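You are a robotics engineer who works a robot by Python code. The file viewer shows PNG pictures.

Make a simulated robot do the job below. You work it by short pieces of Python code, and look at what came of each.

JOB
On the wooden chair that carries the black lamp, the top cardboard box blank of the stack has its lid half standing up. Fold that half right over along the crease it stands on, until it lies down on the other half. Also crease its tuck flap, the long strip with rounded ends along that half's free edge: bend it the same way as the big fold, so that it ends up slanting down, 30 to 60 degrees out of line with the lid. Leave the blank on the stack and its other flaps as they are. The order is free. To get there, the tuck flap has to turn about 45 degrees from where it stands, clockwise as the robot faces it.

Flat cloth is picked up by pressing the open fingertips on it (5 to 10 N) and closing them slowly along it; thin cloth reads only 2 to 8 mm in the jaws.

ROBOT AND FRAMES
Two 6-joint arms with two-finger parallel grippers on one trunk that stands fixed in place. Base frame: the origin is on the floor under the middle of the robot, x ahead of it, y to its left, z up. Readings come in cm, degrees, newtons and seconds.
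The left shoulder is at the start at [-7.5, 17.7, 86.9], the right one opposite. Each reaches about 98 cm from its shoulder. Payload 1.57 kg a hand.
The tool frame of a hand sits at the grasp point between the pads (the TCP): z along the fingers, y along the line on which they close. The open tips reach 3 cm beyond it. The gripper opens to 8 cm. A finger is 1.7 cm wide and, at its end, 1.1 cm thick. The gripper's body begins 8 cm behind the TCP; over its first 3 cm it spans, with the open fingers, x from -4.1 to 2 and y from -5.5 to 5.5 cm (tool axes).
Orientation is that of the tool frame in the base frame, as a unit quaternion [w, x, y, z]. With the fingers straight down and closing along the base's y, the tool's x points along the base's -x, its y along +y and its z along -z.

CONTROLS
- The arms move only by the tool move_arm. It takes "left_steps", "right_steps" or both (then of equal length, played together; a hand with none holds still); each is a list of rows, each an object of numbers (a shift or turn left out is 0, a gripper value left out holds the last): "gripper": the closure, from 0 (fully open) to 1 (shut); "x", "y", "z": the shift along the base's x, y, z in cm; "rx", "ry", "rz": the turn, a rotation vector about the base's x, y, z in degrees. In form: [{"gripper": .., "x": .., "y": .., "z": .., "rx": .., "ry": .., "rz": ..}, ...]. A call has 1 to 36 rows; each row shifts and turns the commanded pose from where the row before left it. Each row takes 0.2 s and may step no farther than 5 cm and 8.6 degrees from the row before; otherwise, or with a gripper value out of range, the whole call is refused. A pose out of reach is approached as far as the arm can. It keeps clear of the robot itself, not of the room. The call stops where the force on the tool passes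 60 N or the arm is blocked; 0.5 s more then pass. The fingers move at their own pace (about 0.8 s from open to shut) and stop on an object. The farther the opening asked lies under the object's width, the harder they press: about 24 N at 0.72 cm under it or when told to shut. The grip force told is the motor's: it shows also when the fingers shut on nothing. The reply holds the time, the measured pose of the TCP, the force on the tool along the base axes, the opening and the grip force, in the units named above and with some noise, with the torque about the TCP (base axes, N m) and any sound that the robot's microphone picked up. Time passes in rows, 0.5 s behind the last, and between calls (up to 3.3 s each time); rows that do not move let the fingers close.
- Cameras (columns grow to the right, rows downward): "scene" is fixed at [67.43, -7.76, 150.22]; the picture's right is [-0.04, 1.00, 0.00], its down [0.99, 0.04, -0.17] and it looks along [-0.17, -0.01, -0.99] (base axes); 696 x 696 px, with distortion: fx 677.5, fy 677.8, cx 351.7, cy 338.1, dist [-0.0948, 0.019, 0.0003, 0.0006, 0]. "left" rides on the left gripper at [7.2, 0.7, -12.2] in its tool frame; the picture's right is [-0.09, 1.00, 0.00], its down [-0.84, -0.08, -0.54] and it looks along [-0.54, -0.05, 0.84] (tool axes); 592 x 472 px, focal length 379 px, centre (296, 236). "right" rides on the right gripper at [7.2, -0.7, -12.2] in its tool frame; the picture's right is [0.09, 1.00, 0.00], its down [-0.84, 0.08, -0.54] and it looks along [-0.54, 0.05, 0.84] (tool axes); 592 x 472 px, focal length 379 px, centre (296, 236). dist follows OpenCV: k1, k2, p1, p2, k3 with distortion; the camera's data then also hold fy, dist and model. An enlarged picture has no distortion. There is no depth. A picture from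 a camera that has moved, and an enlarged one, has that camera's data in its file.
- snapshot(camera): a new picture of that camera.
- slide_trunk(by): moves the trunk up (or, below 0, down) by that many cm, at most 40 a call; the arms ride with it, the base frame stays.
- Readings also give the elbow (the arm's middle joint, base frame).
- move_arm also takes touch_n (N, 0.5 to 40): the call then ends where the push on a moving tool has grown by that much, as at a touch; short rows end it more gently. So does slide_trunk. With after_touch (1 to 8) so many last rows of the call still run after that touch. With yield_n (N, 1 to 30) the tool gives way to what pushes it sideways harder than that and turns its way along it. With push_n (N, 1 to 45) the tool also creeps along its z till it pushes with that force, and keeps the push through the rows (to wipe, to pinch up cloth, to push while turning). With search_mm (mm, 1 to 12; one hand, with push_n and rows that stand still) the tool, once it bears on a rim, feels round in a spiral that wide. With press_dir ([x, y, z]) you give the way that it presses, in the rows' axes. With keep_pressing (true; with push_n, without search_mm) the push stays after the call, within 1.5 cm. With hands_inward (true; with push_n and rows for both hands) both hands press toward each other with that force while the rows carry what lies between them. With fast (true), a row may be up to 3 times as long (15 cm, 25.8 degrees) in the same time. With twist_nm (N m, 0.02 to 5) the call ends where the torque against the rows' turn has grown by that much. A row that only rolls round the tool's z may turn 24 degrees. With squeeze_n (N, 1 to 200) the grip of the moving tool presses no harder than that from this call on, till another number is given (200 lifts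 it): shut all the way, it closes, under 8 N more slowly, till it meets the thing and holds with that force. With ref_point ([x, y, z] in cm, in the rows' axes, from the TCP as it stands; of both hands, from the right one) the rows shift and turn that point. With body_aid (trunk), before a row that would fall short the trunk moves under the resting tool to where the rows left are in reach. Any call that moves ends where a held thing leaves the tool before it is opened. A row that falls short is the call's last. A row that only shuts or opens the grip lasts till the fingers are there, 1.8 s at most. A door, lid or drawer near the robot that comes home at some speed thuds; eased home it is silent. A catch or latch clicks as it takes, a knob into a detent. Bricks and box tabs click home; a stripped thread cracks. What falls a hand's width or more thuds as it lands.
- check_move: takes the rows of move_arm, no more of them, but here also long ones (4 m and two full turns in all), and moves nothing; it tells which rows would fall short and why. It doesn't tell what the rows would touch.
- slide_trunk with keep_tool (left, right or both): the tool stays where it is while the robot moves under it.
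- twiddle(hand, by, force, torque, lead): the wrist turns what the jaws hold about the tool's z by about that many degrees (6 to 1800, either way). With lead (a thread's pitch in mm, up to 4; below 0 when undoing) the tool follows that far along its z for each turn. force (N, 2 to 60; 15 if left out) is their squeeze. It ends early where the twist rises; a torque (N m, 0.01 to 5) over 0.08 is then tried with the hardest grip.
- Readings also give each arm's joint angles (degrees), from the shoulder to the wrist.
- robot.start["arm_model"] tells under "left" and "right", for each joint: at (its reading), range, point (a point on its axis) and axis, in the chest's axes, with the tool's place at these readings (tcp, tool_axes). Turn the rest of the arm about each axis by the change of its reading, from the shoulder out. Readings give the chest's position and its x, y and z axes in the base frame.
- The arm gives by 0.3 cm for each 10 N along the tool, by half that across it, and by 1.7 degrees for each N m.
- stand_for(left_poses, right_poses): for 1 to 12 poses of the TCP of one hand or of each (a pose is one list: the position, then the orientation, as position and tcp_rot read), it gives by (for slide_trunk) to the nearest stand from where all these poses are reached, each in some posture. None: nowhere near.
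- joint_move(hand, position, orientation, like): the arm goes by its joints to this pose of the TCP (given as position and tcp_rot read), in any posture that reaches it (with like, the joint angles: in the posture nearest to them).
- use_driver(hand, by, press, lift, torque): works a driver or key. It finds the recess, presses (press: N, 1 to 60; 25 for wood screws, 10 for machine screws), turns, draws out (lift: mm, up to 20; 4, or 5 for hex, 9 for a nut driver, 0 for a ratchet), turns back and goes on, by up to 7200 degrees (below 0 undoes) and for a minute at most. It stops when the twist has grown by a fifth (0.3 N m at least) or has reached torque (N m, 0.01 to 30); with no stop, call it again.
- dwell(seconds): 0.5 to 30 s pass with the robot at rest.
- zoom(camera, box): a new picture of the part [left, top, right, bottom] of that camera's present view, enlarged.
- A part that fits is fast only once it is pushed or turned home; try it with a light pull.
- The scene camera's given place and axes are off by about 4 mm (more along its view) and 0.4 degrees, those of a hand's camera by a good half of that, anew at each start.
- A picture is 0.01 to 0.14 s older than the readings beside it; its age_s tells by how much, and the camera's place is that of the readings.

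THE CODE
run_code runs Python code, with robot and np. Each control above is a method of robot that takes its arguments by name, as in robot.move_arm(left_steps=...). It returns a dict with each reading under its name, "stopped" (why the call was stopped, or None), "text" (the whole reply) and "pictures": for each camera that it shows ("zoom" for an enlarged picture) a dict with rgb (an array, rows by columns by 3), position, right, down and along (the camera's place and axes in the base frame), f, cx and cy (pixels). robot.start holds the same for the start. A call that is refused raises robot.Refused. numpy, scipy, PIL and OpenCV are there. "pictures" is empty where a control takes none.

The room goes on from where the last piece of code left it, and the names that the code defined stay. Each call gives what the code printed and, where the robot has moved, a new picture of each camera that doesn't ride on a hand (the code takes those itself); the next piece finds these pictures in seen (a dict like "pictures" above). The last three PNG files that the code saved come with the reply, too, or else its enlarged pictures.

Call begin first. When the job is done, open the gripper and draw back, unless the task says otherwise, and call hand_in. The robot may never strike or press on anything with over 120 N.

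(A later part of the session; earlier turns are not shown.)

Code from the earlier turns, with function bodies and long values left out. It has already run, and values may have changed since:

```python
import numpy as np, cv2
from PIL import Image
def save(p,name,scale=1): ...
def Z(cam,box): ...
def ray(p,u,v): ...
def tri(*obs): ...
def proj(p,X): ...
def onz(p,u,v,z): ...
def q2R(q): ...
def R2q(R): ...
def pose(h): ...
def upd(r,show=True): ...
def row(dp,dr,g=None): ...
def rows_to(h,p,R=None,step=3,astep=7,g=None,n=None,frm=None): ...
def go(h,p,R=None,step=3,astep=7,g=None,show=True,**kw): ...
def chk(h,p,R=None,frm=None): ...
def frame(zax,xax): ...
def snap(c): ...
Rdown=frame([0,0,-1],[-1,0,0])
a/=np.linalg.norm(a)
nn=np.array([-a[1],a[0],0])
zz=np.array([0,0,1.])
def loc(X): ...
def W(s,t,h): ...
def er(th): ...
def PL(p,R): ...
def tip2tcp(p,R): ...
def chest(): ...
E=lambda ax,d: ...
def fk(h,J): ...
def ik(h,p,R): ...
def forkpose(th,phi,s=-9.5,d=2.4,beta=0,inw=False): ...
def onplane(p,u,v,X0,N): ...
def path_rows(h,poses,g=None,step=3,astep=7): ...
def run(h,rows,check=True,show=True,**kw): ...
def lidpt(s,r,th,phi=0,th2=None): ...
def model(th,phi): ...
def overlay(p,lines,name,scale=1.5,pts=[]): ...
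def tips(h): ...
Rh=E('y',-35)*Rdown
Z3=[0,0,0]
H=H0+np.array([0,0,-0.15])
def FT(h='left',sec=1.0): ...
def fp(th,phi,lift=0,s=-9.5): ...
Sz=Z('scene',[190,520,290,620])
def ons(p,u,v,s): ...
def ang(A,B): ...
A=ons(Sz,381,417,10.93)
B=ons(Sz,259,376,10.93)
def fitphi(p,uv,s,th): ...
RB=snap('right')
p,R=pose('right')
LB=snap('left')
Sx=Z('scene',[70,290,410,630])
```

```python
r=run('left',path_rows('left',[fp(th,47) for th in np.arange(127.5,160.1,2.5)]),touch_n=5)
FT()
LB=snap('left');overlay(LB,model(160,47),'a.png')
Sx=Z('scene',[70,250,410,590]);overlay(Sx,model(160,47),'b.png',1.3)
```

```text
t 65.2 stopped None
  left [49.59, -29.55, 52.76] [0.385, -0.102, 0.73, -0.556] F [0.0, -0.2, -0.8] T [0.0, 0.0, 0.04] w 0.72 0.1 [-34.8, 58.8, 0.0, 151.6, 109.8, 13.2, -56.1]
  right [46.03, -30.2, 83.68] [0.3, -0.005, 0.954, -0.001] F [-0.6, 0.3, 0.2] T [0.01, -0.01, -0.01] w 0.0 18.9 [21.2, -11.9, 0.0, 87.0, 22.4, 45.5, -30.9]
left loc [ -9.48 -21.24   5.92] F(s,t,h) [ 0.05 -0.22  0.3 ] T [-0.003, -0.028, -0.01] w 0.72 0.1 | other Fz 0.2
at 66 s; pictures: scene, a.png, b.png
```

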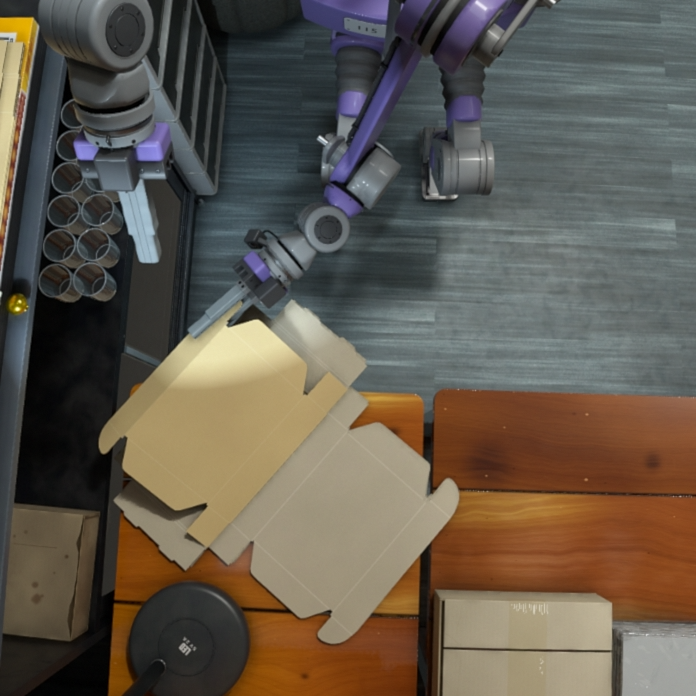

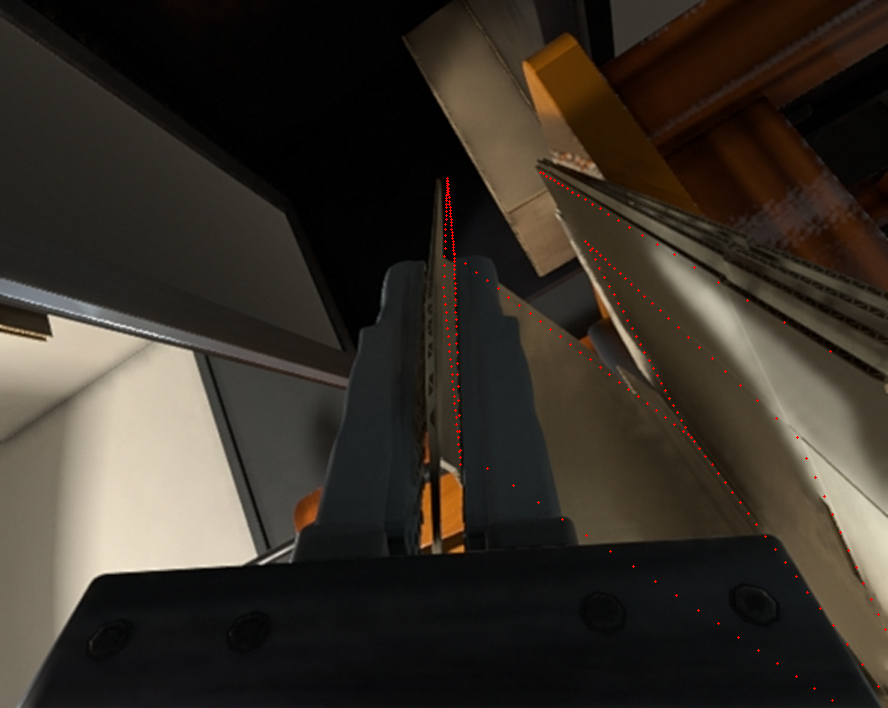

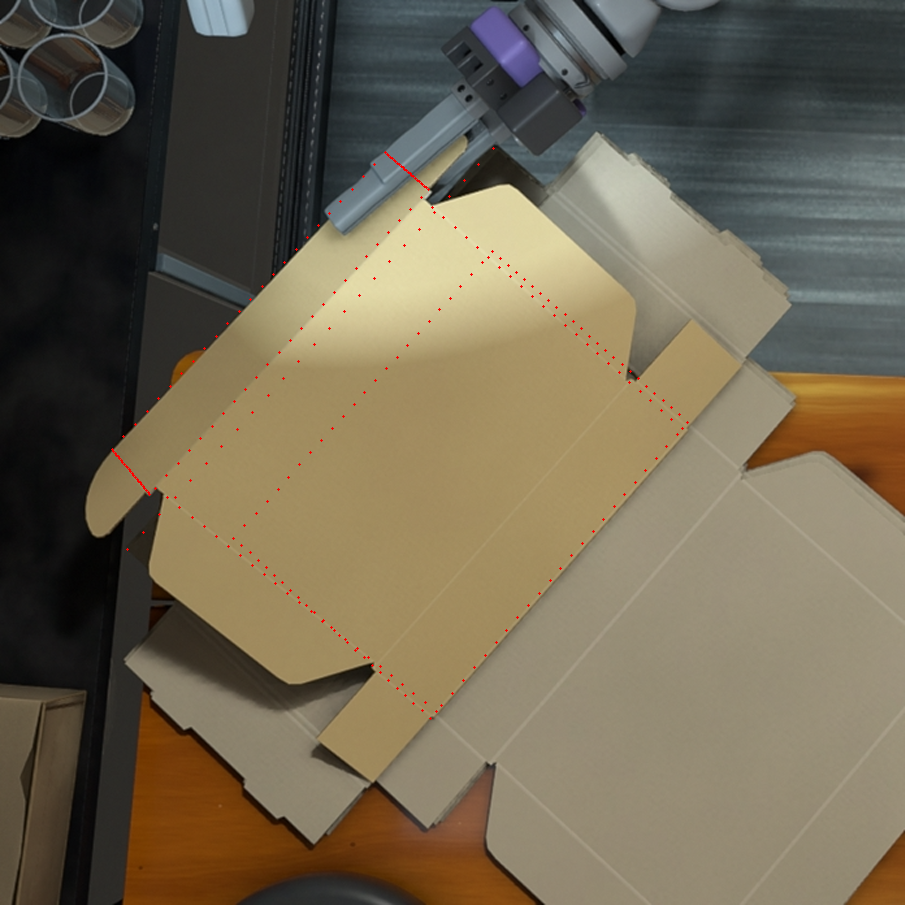

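```python
r=run('left',path_rows('left',[fp(th,47) for th in (162,164,166,168)]),touch_n=4,show=False);print(r['stopped'])
LB=snap('left');overlay(LB,model(168,47),'c.png')
r=run('left',path_rows('left',[fp(th,47) for th in (165,162,160,158)]),show=False)
r=upd(robot.move_arm(left_steps=[row(Z3,Z3,g) for g in(0.85,0.75,0.6,0.5,0.5)]),False)
FT()
LB=snap('left');overlay(LB,model(158,47),'a.png')
```

```text
None
left loc [ -9.54 -21.08   6.41] F(s,t,h) [-0.33  0.25 -0.8 ] T [-0.023, -0.019, 0.0] w 4.05 0.0 | other Fz -0.3
at 72 s; pictures: scene, c.png, a.png
```

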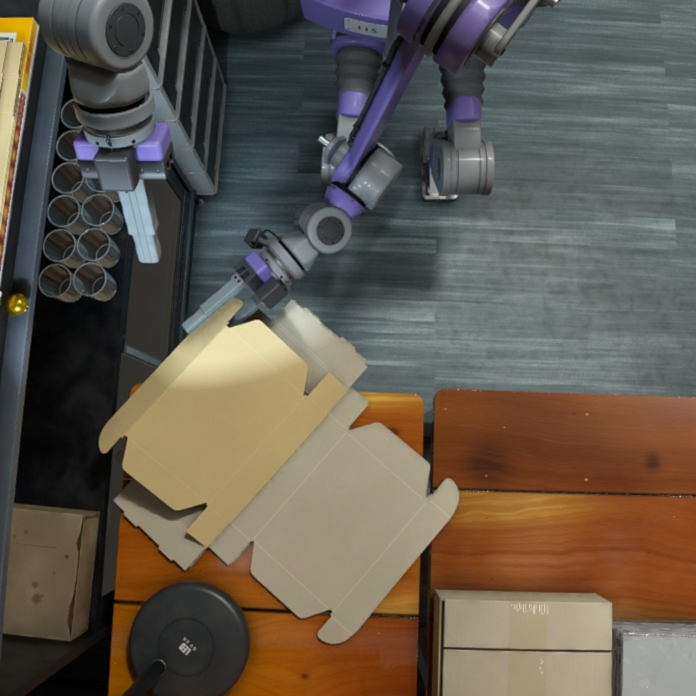

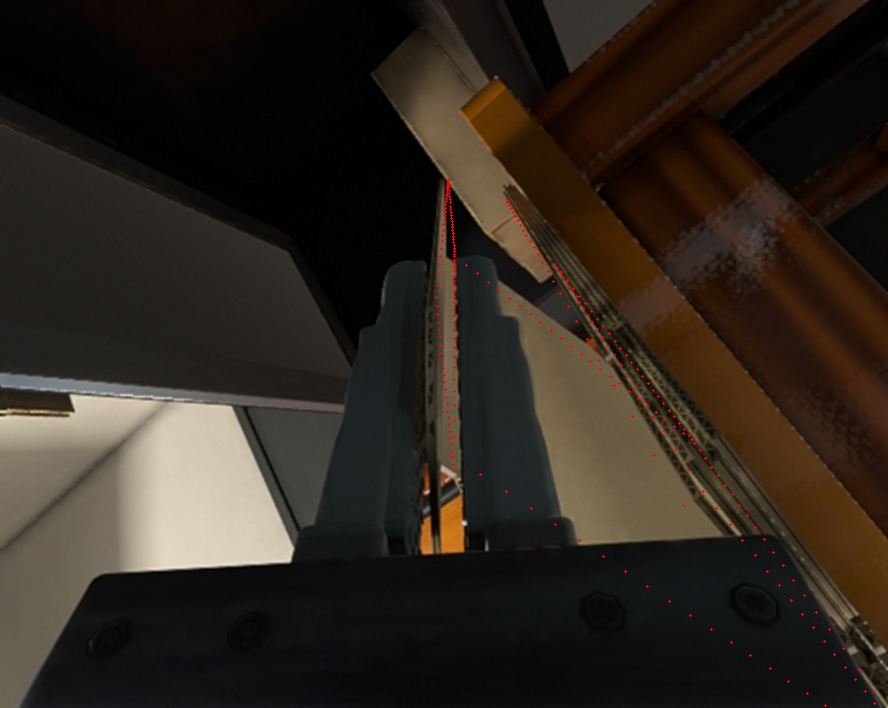

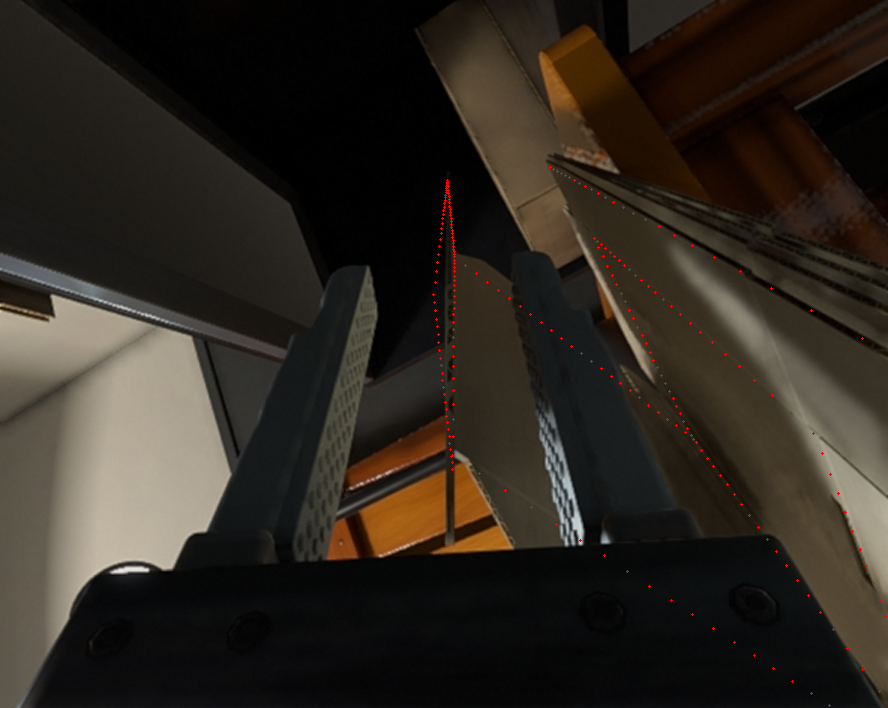

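```python
r=run('left',path_rows('left',[fp(158,47,s=-16),fp(158,47,s=-23)],step=1.5))
Rp=E('y',-20)*Rdown
pp=tip2tcp(W(2,-2.6,4),Rp);print(pp,ik('right',pp,Rp))
r=run('right',path_rows('right',[(np.array([62,-24,72.]),Rp),(pp+[0,0,4],Rp),(pp,Rp)],step=2.5))
LB=snap('left');overlay(LB,model(158,47),'a.png')
RB=snap('right');overlay(RB,model(158,47),'b.png')
```

```text
NOT RUN left hand would fall short: row 8, 9, 10 (row 8: joint 3 at its end (1 is at the shoulder); short by 1.5 cm and 0.0 degrees; no clear posture reaches the last pose from here; it does with the tool turned by [10.0, 10.0, -5.0] degrees about the base axes; with body_aid the robot looks for a place from which the rows are in reach)
[ 69.15 -22.12  53.67] [array([  4.,  48.,   0., 104.,   3.,  56.,  -5.]), array([   4.,   48.,    0.,  104., -177.,  -56.,  175.])]
t 76.0 stopped None
  left [49.65, -29.39, 53.26] [0.378, -0.111, 0.724, -0.566] F [0.8, 0.4, 0.7] T [-0.03, -0.01, 0.02] w 4.05 0.0 [-34.5, 58.3, 0.0, 151.4, 111.6, 14.1, -56.2]
  right [69.12, -22.2, 53.62] [0.174, 0.002, 0.985, 0.002] F [0.1, -0.1, 0.0] T [0.0, 0.04, 0.01] w 0.0 18.9 [4.0, 47.8, 0.0, 104.0, 2.7, 56.2, -4.4]
at 76 s; pictures: scene, a.png, b.png
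```

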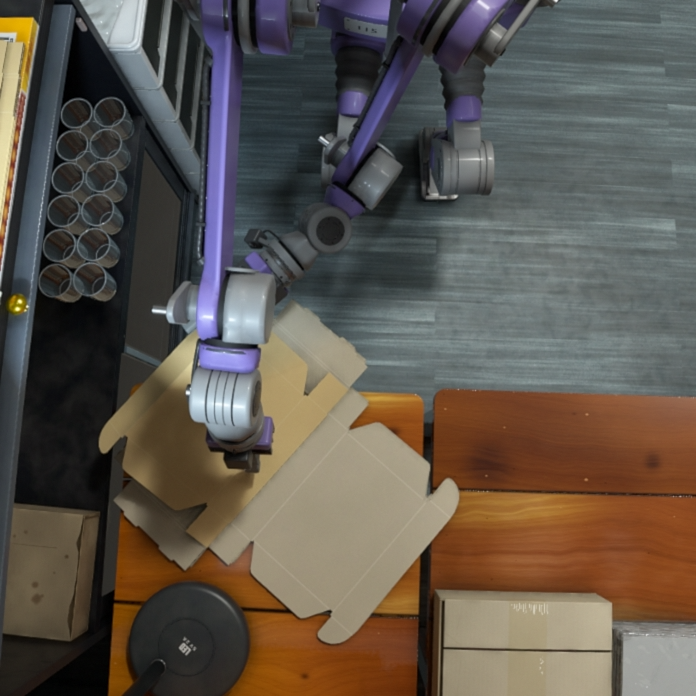

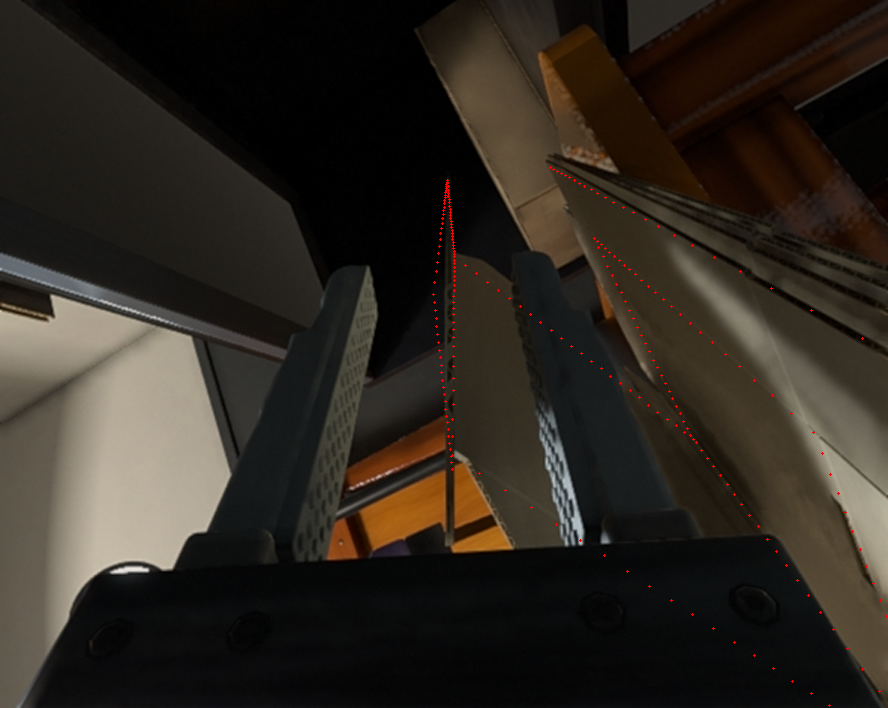

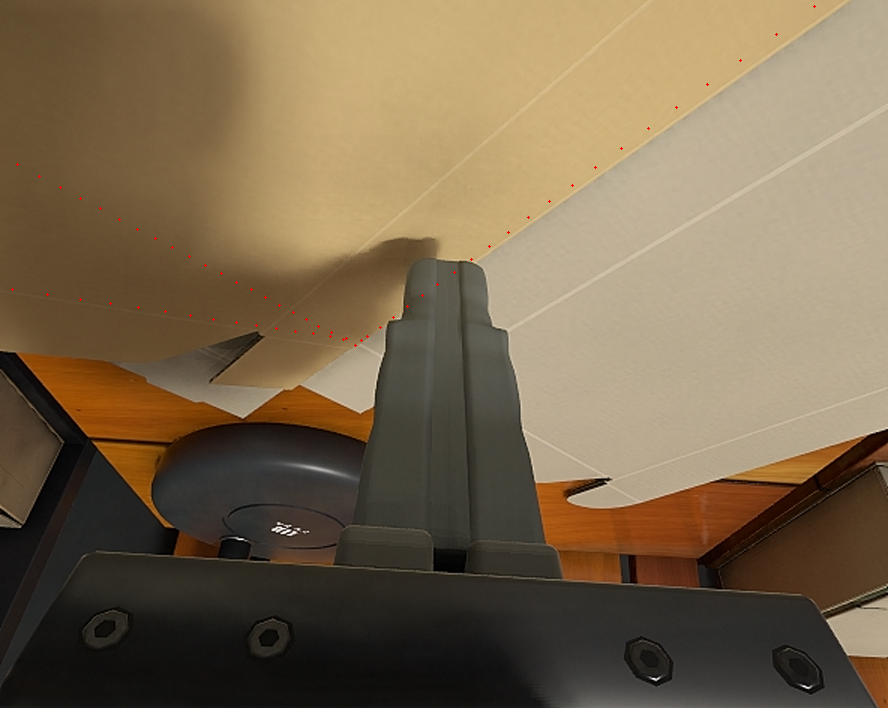

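```python
pA,RA_=fp(158,47,s=-19.5)
print(ik('left',pA,RA_))
for dz,s_,t_,b_ in[(2,-22,0,-10),(3,-22,0,-10),(0,-22,0,0),(0,-22,0,-5),(0,-21,-2,-5)]:
    p_,R_=forkpose(158,47,s=s_,beta=b_);print(dz,s_,t_,b_,ik('left',p_+[0,0,dz]+t_*nn,R_)[0])
r=run('left',path_rows('left',[(pA,RA_)],step=1.2))
LB=snap('left');overlay(LB,model(158,47),'a.png')
```

```text
[array([-33.,  55.,   0., 168., 110.,  15., -54.]), array([-33.,  55.,   0., 168., -70., -15., 126.])]
2 -22 0 -10 [-33.  52.   0. 171. 110.  15. -54.]
3 -22 0 -10 [-34.  50.   0. 170. 110.  15. -55.]
0 -22 0 0 [ -37.   60.    0.  176.  170.   11. -114.]
0 -22 0 -5 [-35.  58.   0. 175. 134.  12. -78.]
0 -21 -2 -5 [-38.  58.   0. 173. 145.  10. -89.]
NOT RUN left hand would fall short: row 9 (row 9: joint 3 at its end (1 is at the shoulder); short by 0.8 cm and 0.0 degrees; no clear posture reaches the last pose from here; it does with the tool turned by [-5.0, -3.0, -14.0] degrees about the base axes; with body_aid the robot looks for a place from which the rows are in reach)
at 76 s; pictures: scene, a.png
```

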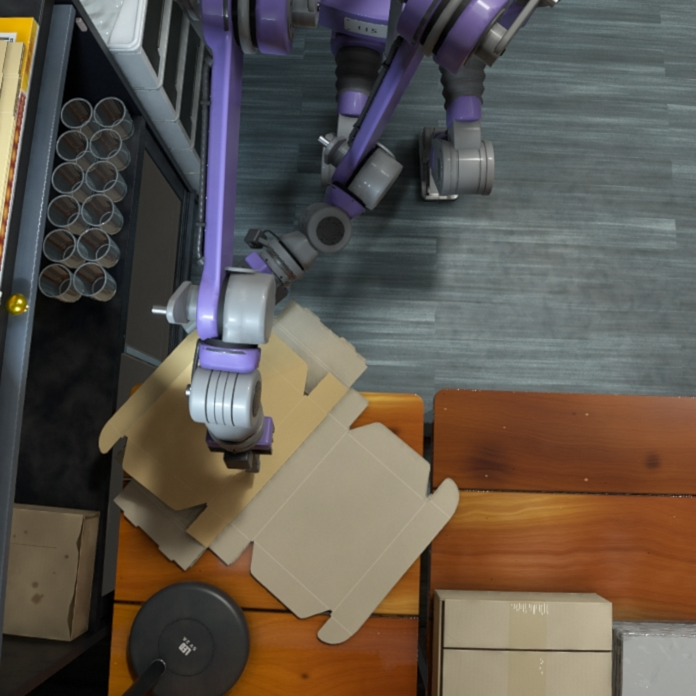

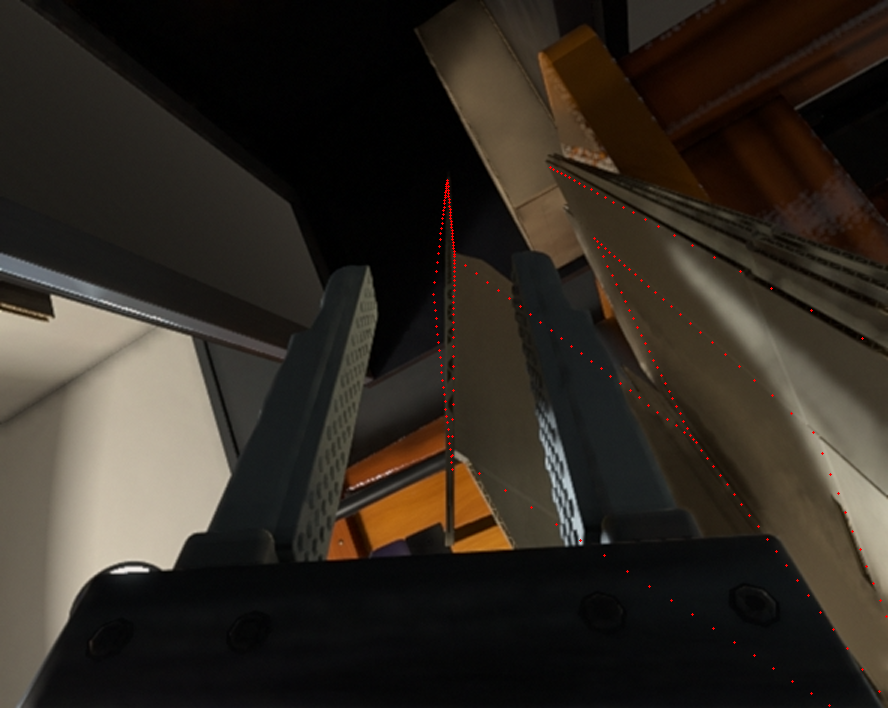

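```python
pB,RB_=forkpose(158,47,s=-20,beta=-20);print(ik('left',pB,RB_))
r=run('left',path_rows('left',[fp(158,47,s=-16.5),(pB,RB_)],step=1.2,astep=3))
LB=snap('left');overlay(LB,model(158,47),'a.png')
```

```text
[array([-30.,  52.,   0., 165.,  89.,  26., -34.]), array([-30.,  52.,   0., 165., -91., -26., 146.])]
t 78.5 stopped None
  left [41.61, -22.91, 53.61] [0.309, -0.064, 0.755, -0.575] F [0.0, 0.0, 0.3] T [0.0, 0.02, 0.0] w 4.05 0.1 [-29.5, 51.5, 0.0, 164.8, 88.2, 26.5, -33.4]
  right [69.12, -22.22, 53.66] [0.175, 0.004, 0.985, 0.001] F [0.1, -0.2, 0.9] T [0.02, 0.0, -0.03] w 0.0 19.0 [4.0, 47.8, 0.0, 103.9, 2.7, 56.2, -4.4]
at 78 s; pictures: scene, a.png
```

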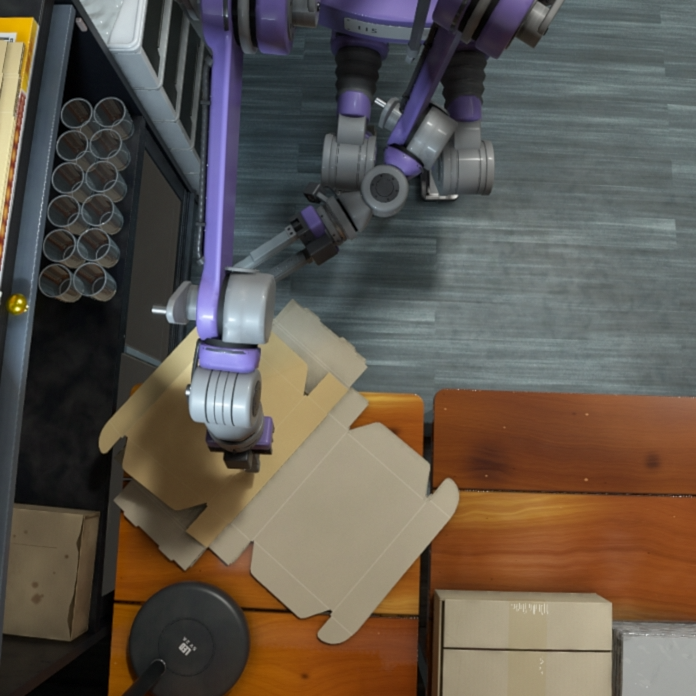

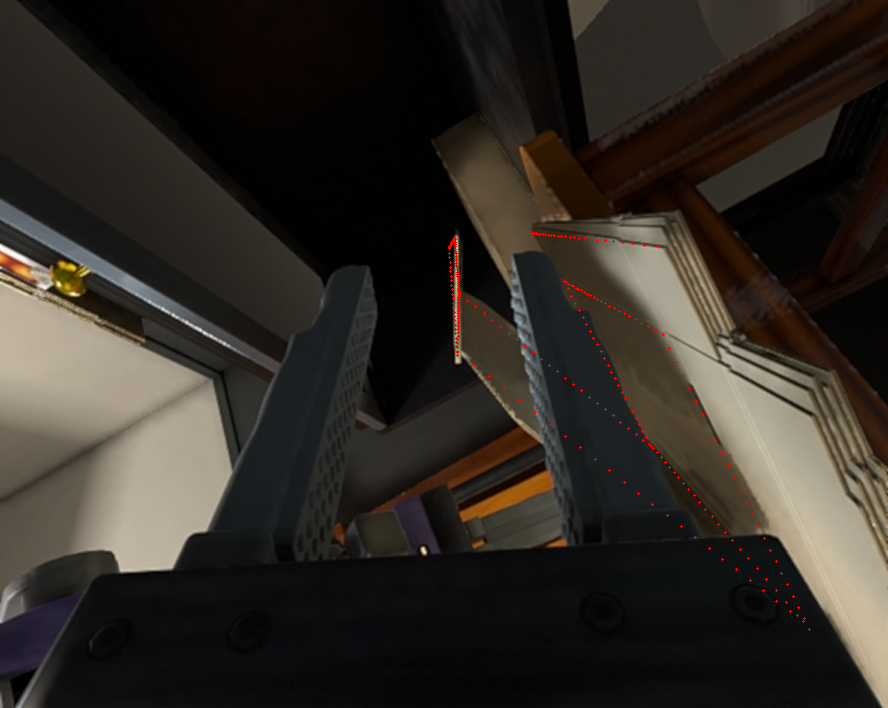

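```python
r=upd(robot.move_arm(left_steps=[row(Z3,Z3,0)]*3),False)
r=run('right',[row([0,0,-0.25],Z3) for _ in range(18)],touch_n=7)
FT('right')
LB=snap('left');overlay(LB,model(173,47),'a.png')
RB=snap('right');save(RB,'b.png',1.5)
```

```text
t 83.7 stopped stopped in row 18 (right hand): the force on the tool changed by as much as was asked; the commanded pose now lies on the row's line, as far along as the tool got
  left [41.6, -22.91, 53.62] [0.309, -0.064, 0.755, -0.575] F [0.2, -0.1, 0.3] T [-0.02, 0.04, -0.03] w 8.01 0.1 [-29.5, 51.5, 0.0, 164.8, 88.2, 26.5, -33.4]
  right [68.97, -22.31, 50.0] [0.175, 0.004, 0.985, 0.001] F [1.3, 0.2, 0.4] T [0.01, 0.03, -0.01] w 0.0 18.4 [3.9, 51.4, 0.0, 107.7, 2.7, 56.2, -4.4]
right loc [ 1.14 -3.48  3.15] F(s,t,h) [ 1.12 -0.77  3.  ] T [-0.063, -0.05, -0.01] w 0.0 18.4 | other Fz -0.8
at 85 s; pictures: scene, a.png, b.png
```

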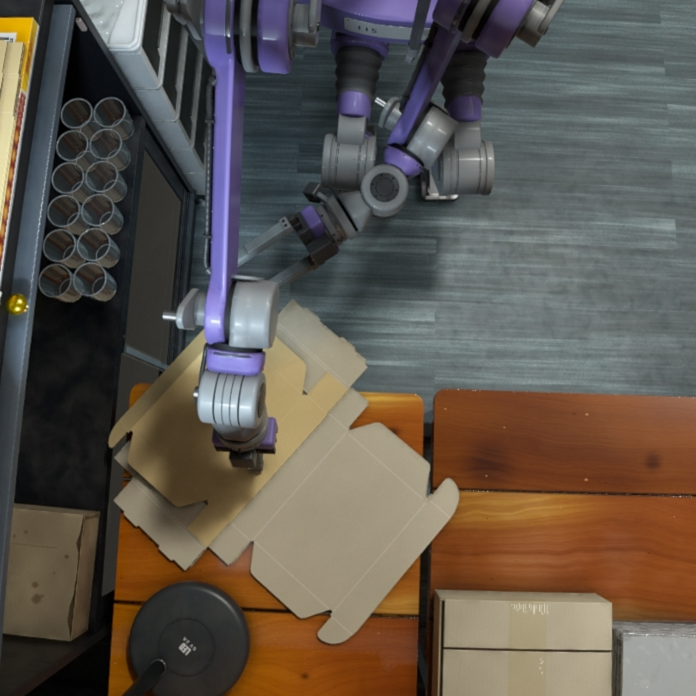

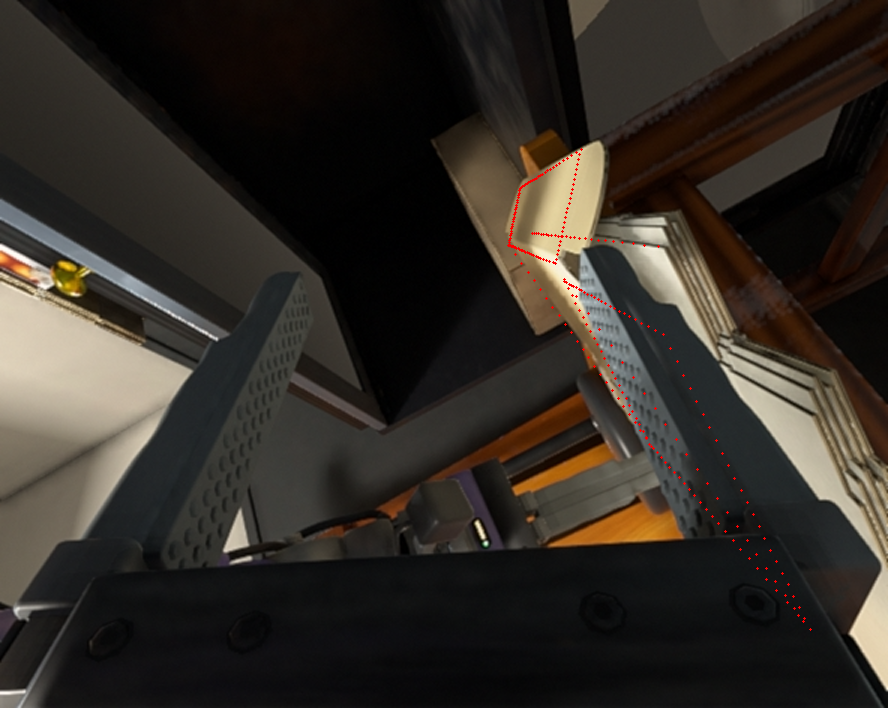

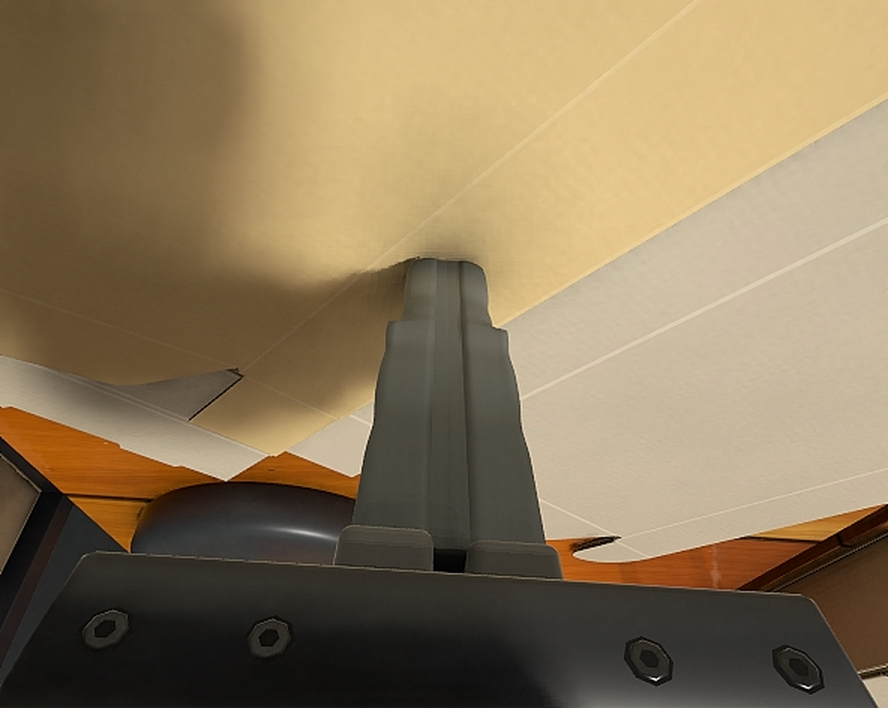

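```python
r=upd(robot.move_arm(right_steps=[row(Z3,Z3) for _ in range(18)],push_n=20,press_dir=[0,0,-1]))
LC=Z('left',[290,60,490,220]);overlay(LC,model(173,47),'b.png')
r=run('right',[row([0,0,0.3],Z3)]*5+[row([0,0,1],Z3)]*4)
r=upd(robot.dwell(seconds=3),False)
LB=snap('left');overlay(LB,model(173,47),'a.png')
LD=Z('left',[290,60,490,220]);overlay(LD,model(173,47),'c.png')
```

```text
t 88.5 stopped None
  left [41.4, -22.79, 53.72] [0.31, -0.064, 0.754, -0.576] F [0.2, 0.4, -1.0] T [0.0, 0.0, 0.0] w 8.01 0.0 [-29.5, 51.5, 0.0, 164.9, 88.2, 26.5, -33.4]
  right [69.03, -22.23, 49.77] [0.178, 0.004, 0.984, 0.0] F [3.0, -1.5, 21.2] T [-0.03, -0.18, -0.01] w 0.0 18.8 [3.9, 51.5, 0.0, 108.0, 2.6, 55.9, -4.3]
t 90.7 stopped None
  left [41.61, -22.84, 53.56] [0.309, -0.064, 0.754, -0.576] F [0.8, 0.6, 0.6] T [0.0, -0.02, 0.0] w 8.01 0.1 [-29.5, 51.5, 0.0, 164.8, 88.3, 26.5, -33.4]
  right [69.02, -22.16, 54.65] [0.174, 0.003, 0.985, 0.001] F [0.4, 0.7, -0.1] T [0.01, -0.01, -0.02] w 0.0 19.2 [4.0, 46.9, 0.0, 103.2, 2.7, 56.2, -4.4]
at 94 s; pictures: scene, b.png, a.png, c.png
```

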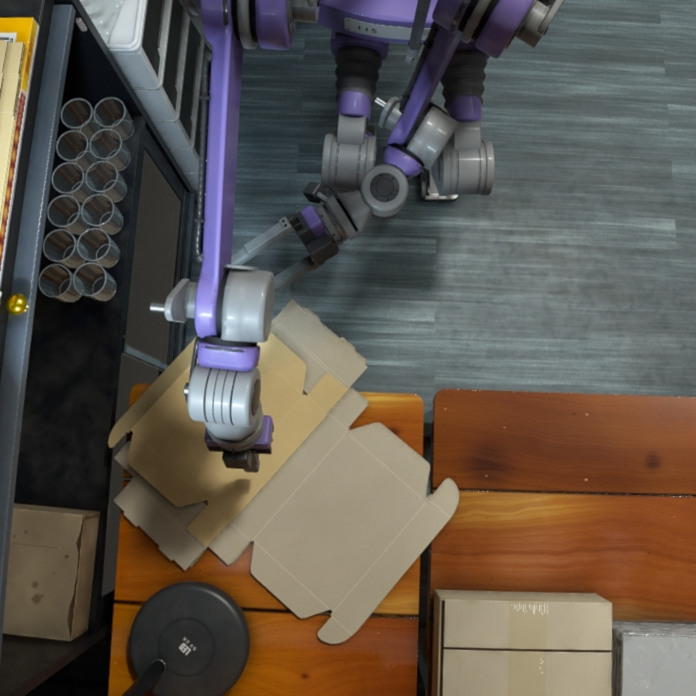

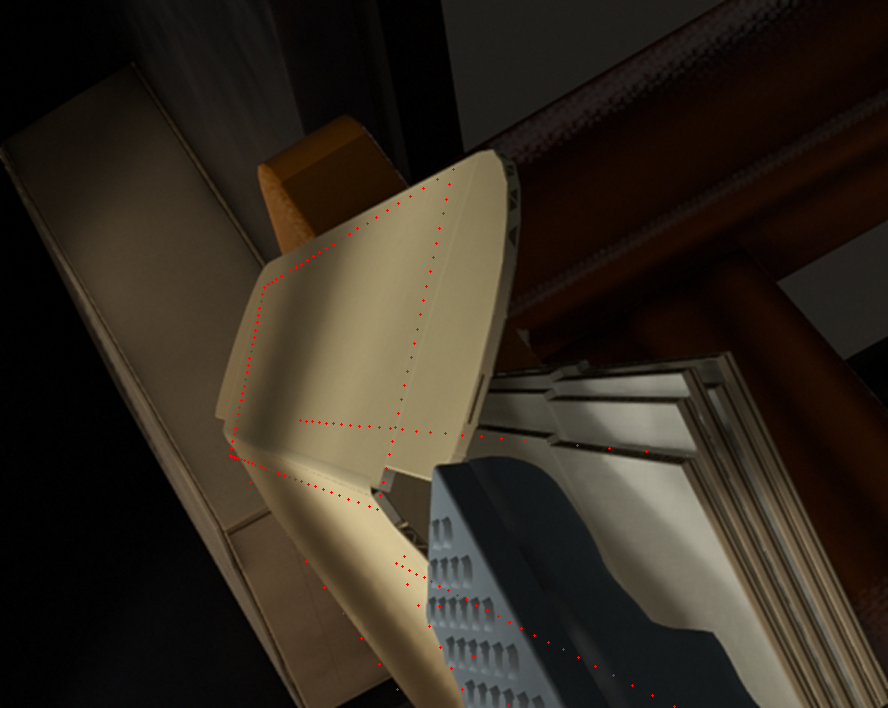

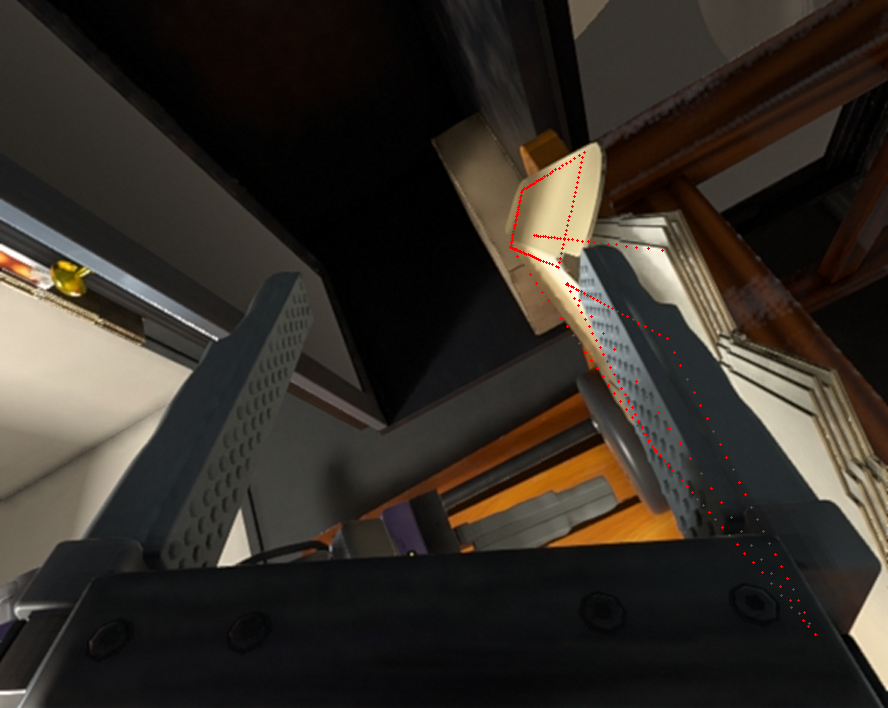

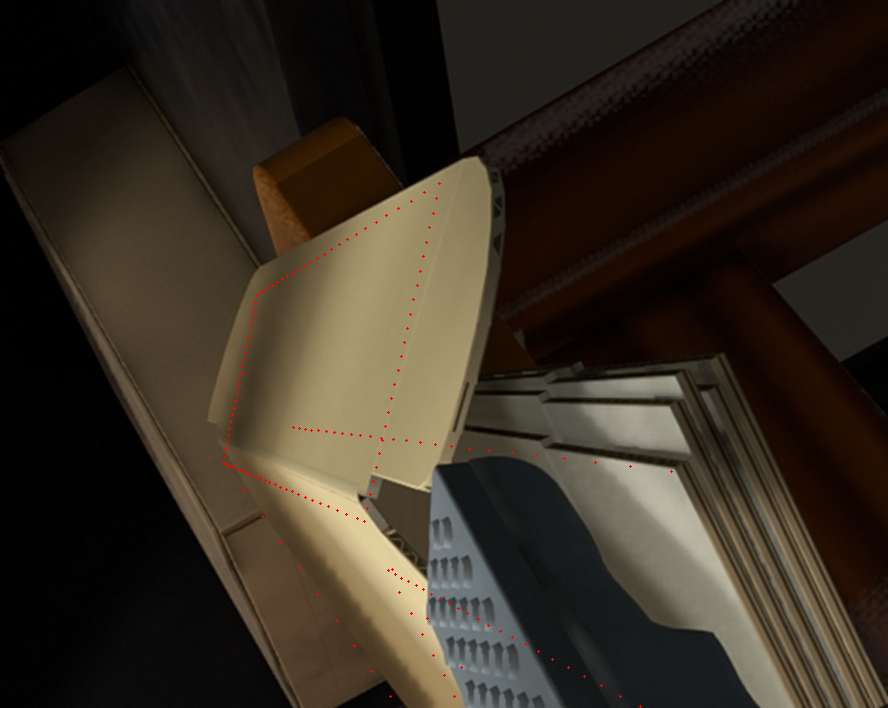

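```python
r=run('right',path_rows('right',[(np.array([66,-24,64.]),Rp),(np.array([52,-30,78.]),Rdown)],step=2.5))
RB=snap('right');overlay(RB,model(173,49),'a.png')
Sx=Z('scene',[80,270,400,590]);save(Sx,'b.png',1.3)
for pit in(30,40,50):
  for s_,t_,h_ in[(-26,-10,2),(-26,-15,2),(-22,-22,2),(-26,-10,5)]:
    zt=a*np.cos(np.radians(pit))-zz*np.sin(np.radians(pit))
    print(pit,s_,t_,h_,ik('left',W(s_,t_,h_),frame(zt,-zz))[0])
```

```text
t 97.0 stopped None
  left [41.62, -22.84, 53.54] [0.309, -0.064, 0.754, -0.576] F [-0.4, 0.1, 0.4] T [0.03, 0.01, -0.02] w 8.01 0.0 [-29.5, 51.5, 0.0, 164.9, 88.3, 26.5, -33.4]
  right [51.97, -29.91, 77.96] [-0.001, -0.002, 1.0, -0.001] F [0.0, -1.1, -0.7] T [0.01, 0.02, 0.0] w 0.0 18.8 [13.7, 18.6, 0.0, 80.0, 3.2, 76.7, -14.3]
30 -26 -10 2 [-23.  45.   0. 167.  30.  22. -41.]
30 -26 -15 2 [-30.  46.   0. 170.  13.  19. -23.]
30 -22 -22 2 [-40.  48.   0. 165. -15.  20.   7.]
30 -26 -10 5 [-24.  39.   0. 164.  29.  22. -40.]
40 -26 -10 2 [-25.  39.   0. 160.  15.  30. -27.]
40 -26 -15 2 [-31.  40.   0. 162.   3.  29. -13.]
40 -22 -22 2 [-41.  43.   0. 158. -14.  30.   6.]
40 -26 -10 5 [-25.  33.   0. 156.  14.  30. -26.]
50 -26 -10 2 [-26.  35.   0. 152.   6.  39. -19.]
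50 -26 -15 2 [-32.  36.   0. 154.  -2.  39.  -9.]
50 -22 -22 2 [-41.  39.   0. 150. -13.  40.   5.]
50 -26 -10 5 [-26.  30.   0. 148.   6.  39. -18.]
at 97 s; pictures: scene, a.png, b.png
```

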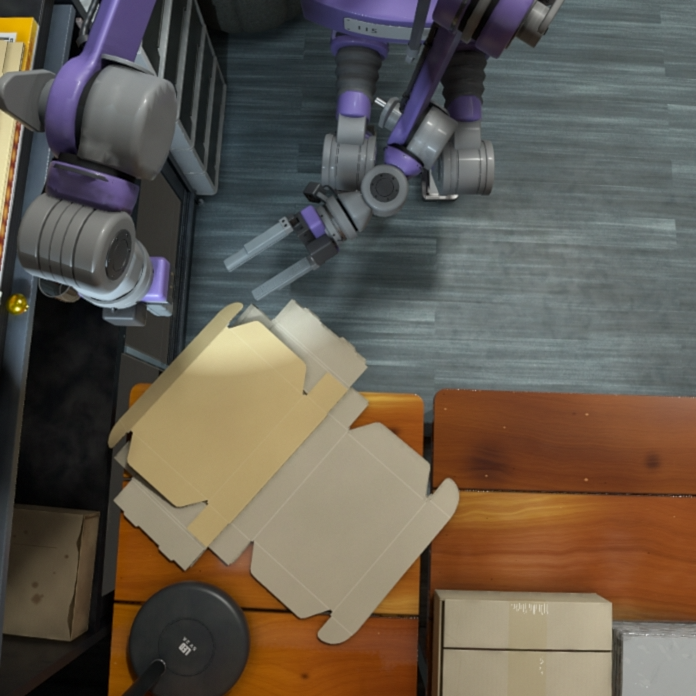

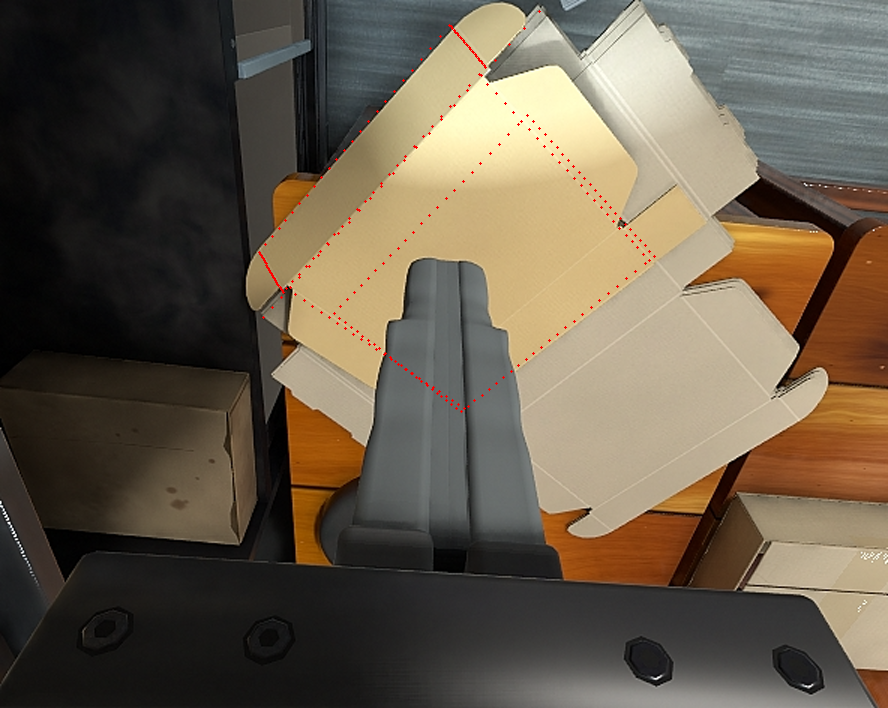

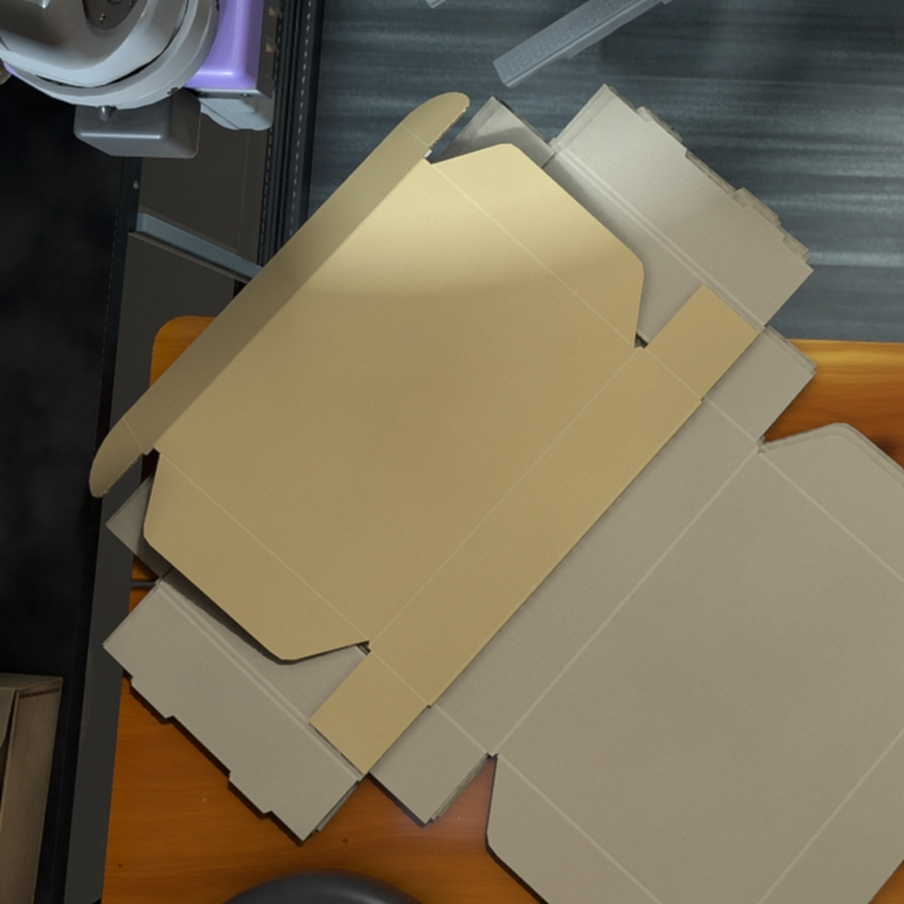

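```python
pit=40;zt=a*np.cos(np.radians(pit))-zz*np.sin(np.radians(pit));Rv=frame(zt,-zz)
p,R=pose('left')
r=run('left',path_rows('left',[(p+[0,0,5],R),(W(-24,-17,12),Rv),(W(-27,-14,8),Rv),(W(-27,-14,2.5),Rv)],step=2,astep=6))
LE=snap('left');print(loc(LE['position']))
Image.fromarray(LE['rgb'][::-1,::-1]).resize((1184,944),Image.LANCZOS).save('a.png')
```

```text
t 101.5 stopped None
  left [40.56, -13.05, 49.58] [0.397, 0.3, 0.856, -0.14] F [-0.3, 0.0, -0.4] T [0.01, -0.03, -0.02] w 8.01 0.0 [-29.6, 37.9, 0.0, 162.4, 6.5, 29.1, -17.1]
  right [52.0, -29.9, 77.93] [-0.001, -0.002, 1.0, -0.001] F [-1.2, -0.1, -0.7] T [0.0, 0.01, -0.03] w 0.0 18.8 [13.6, 18.7, 0.0, 80.0, 3.2, 76.7, -14.2]
[-41.06 -13.42   4.87]
at 102 s; pictures: scene, a.png
```

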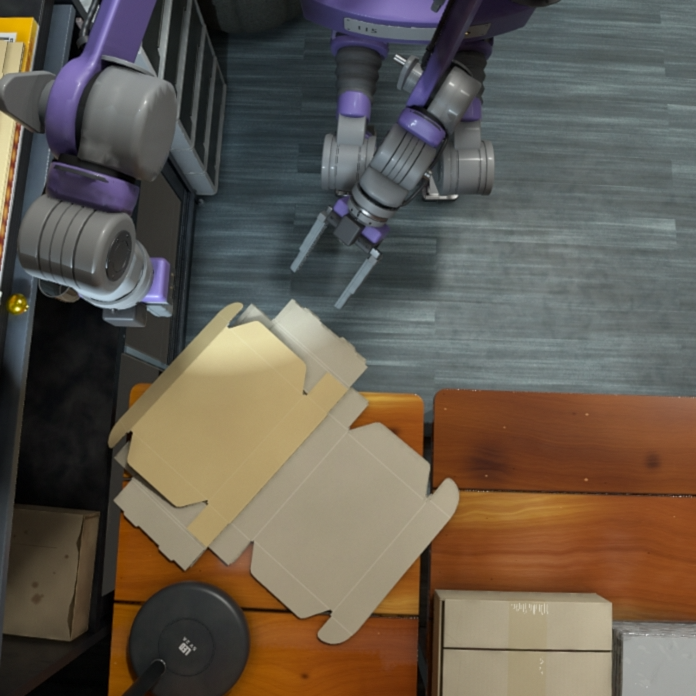

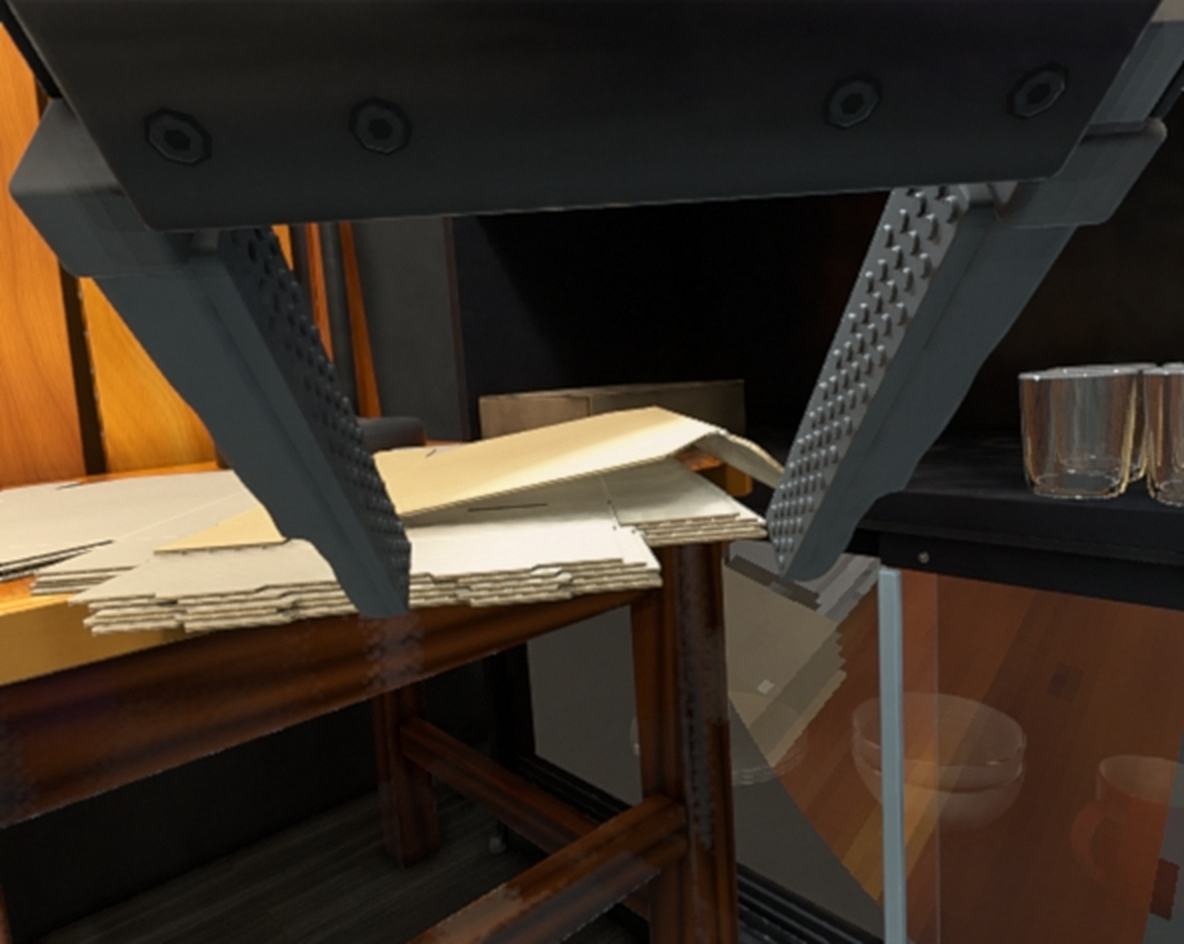

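```python
r=run('left',path_rows('left',[(W(-27,-19,1.0),Rv)],step=2),show=False)
LF=Z('left',[210,170,410,330]);Image.fromarray(LF['rgb']).resize((1184,944),Image.LANCZOS).save('a.png');print(loc(LF['position']))
r=run('left',path_rows('left',[(W(-27.5,-5,1.5),Rv)],step=2),show=False)
LG=Z('left',[190,140,410,316]);Image.fromarray(LG['rgb']).resize((1184,944),Image.LANCZOS).save('b.png');print(loc(LG['position']))
SF=Z('scene',[190,280,290,380]);save(SF,'c.png')
```

```text
[-41.03 -18.58   3.08]
[-41.72  -4.48   3.6 ]
at 105 s; pictures: scene, a.png, b.png, c.png
```

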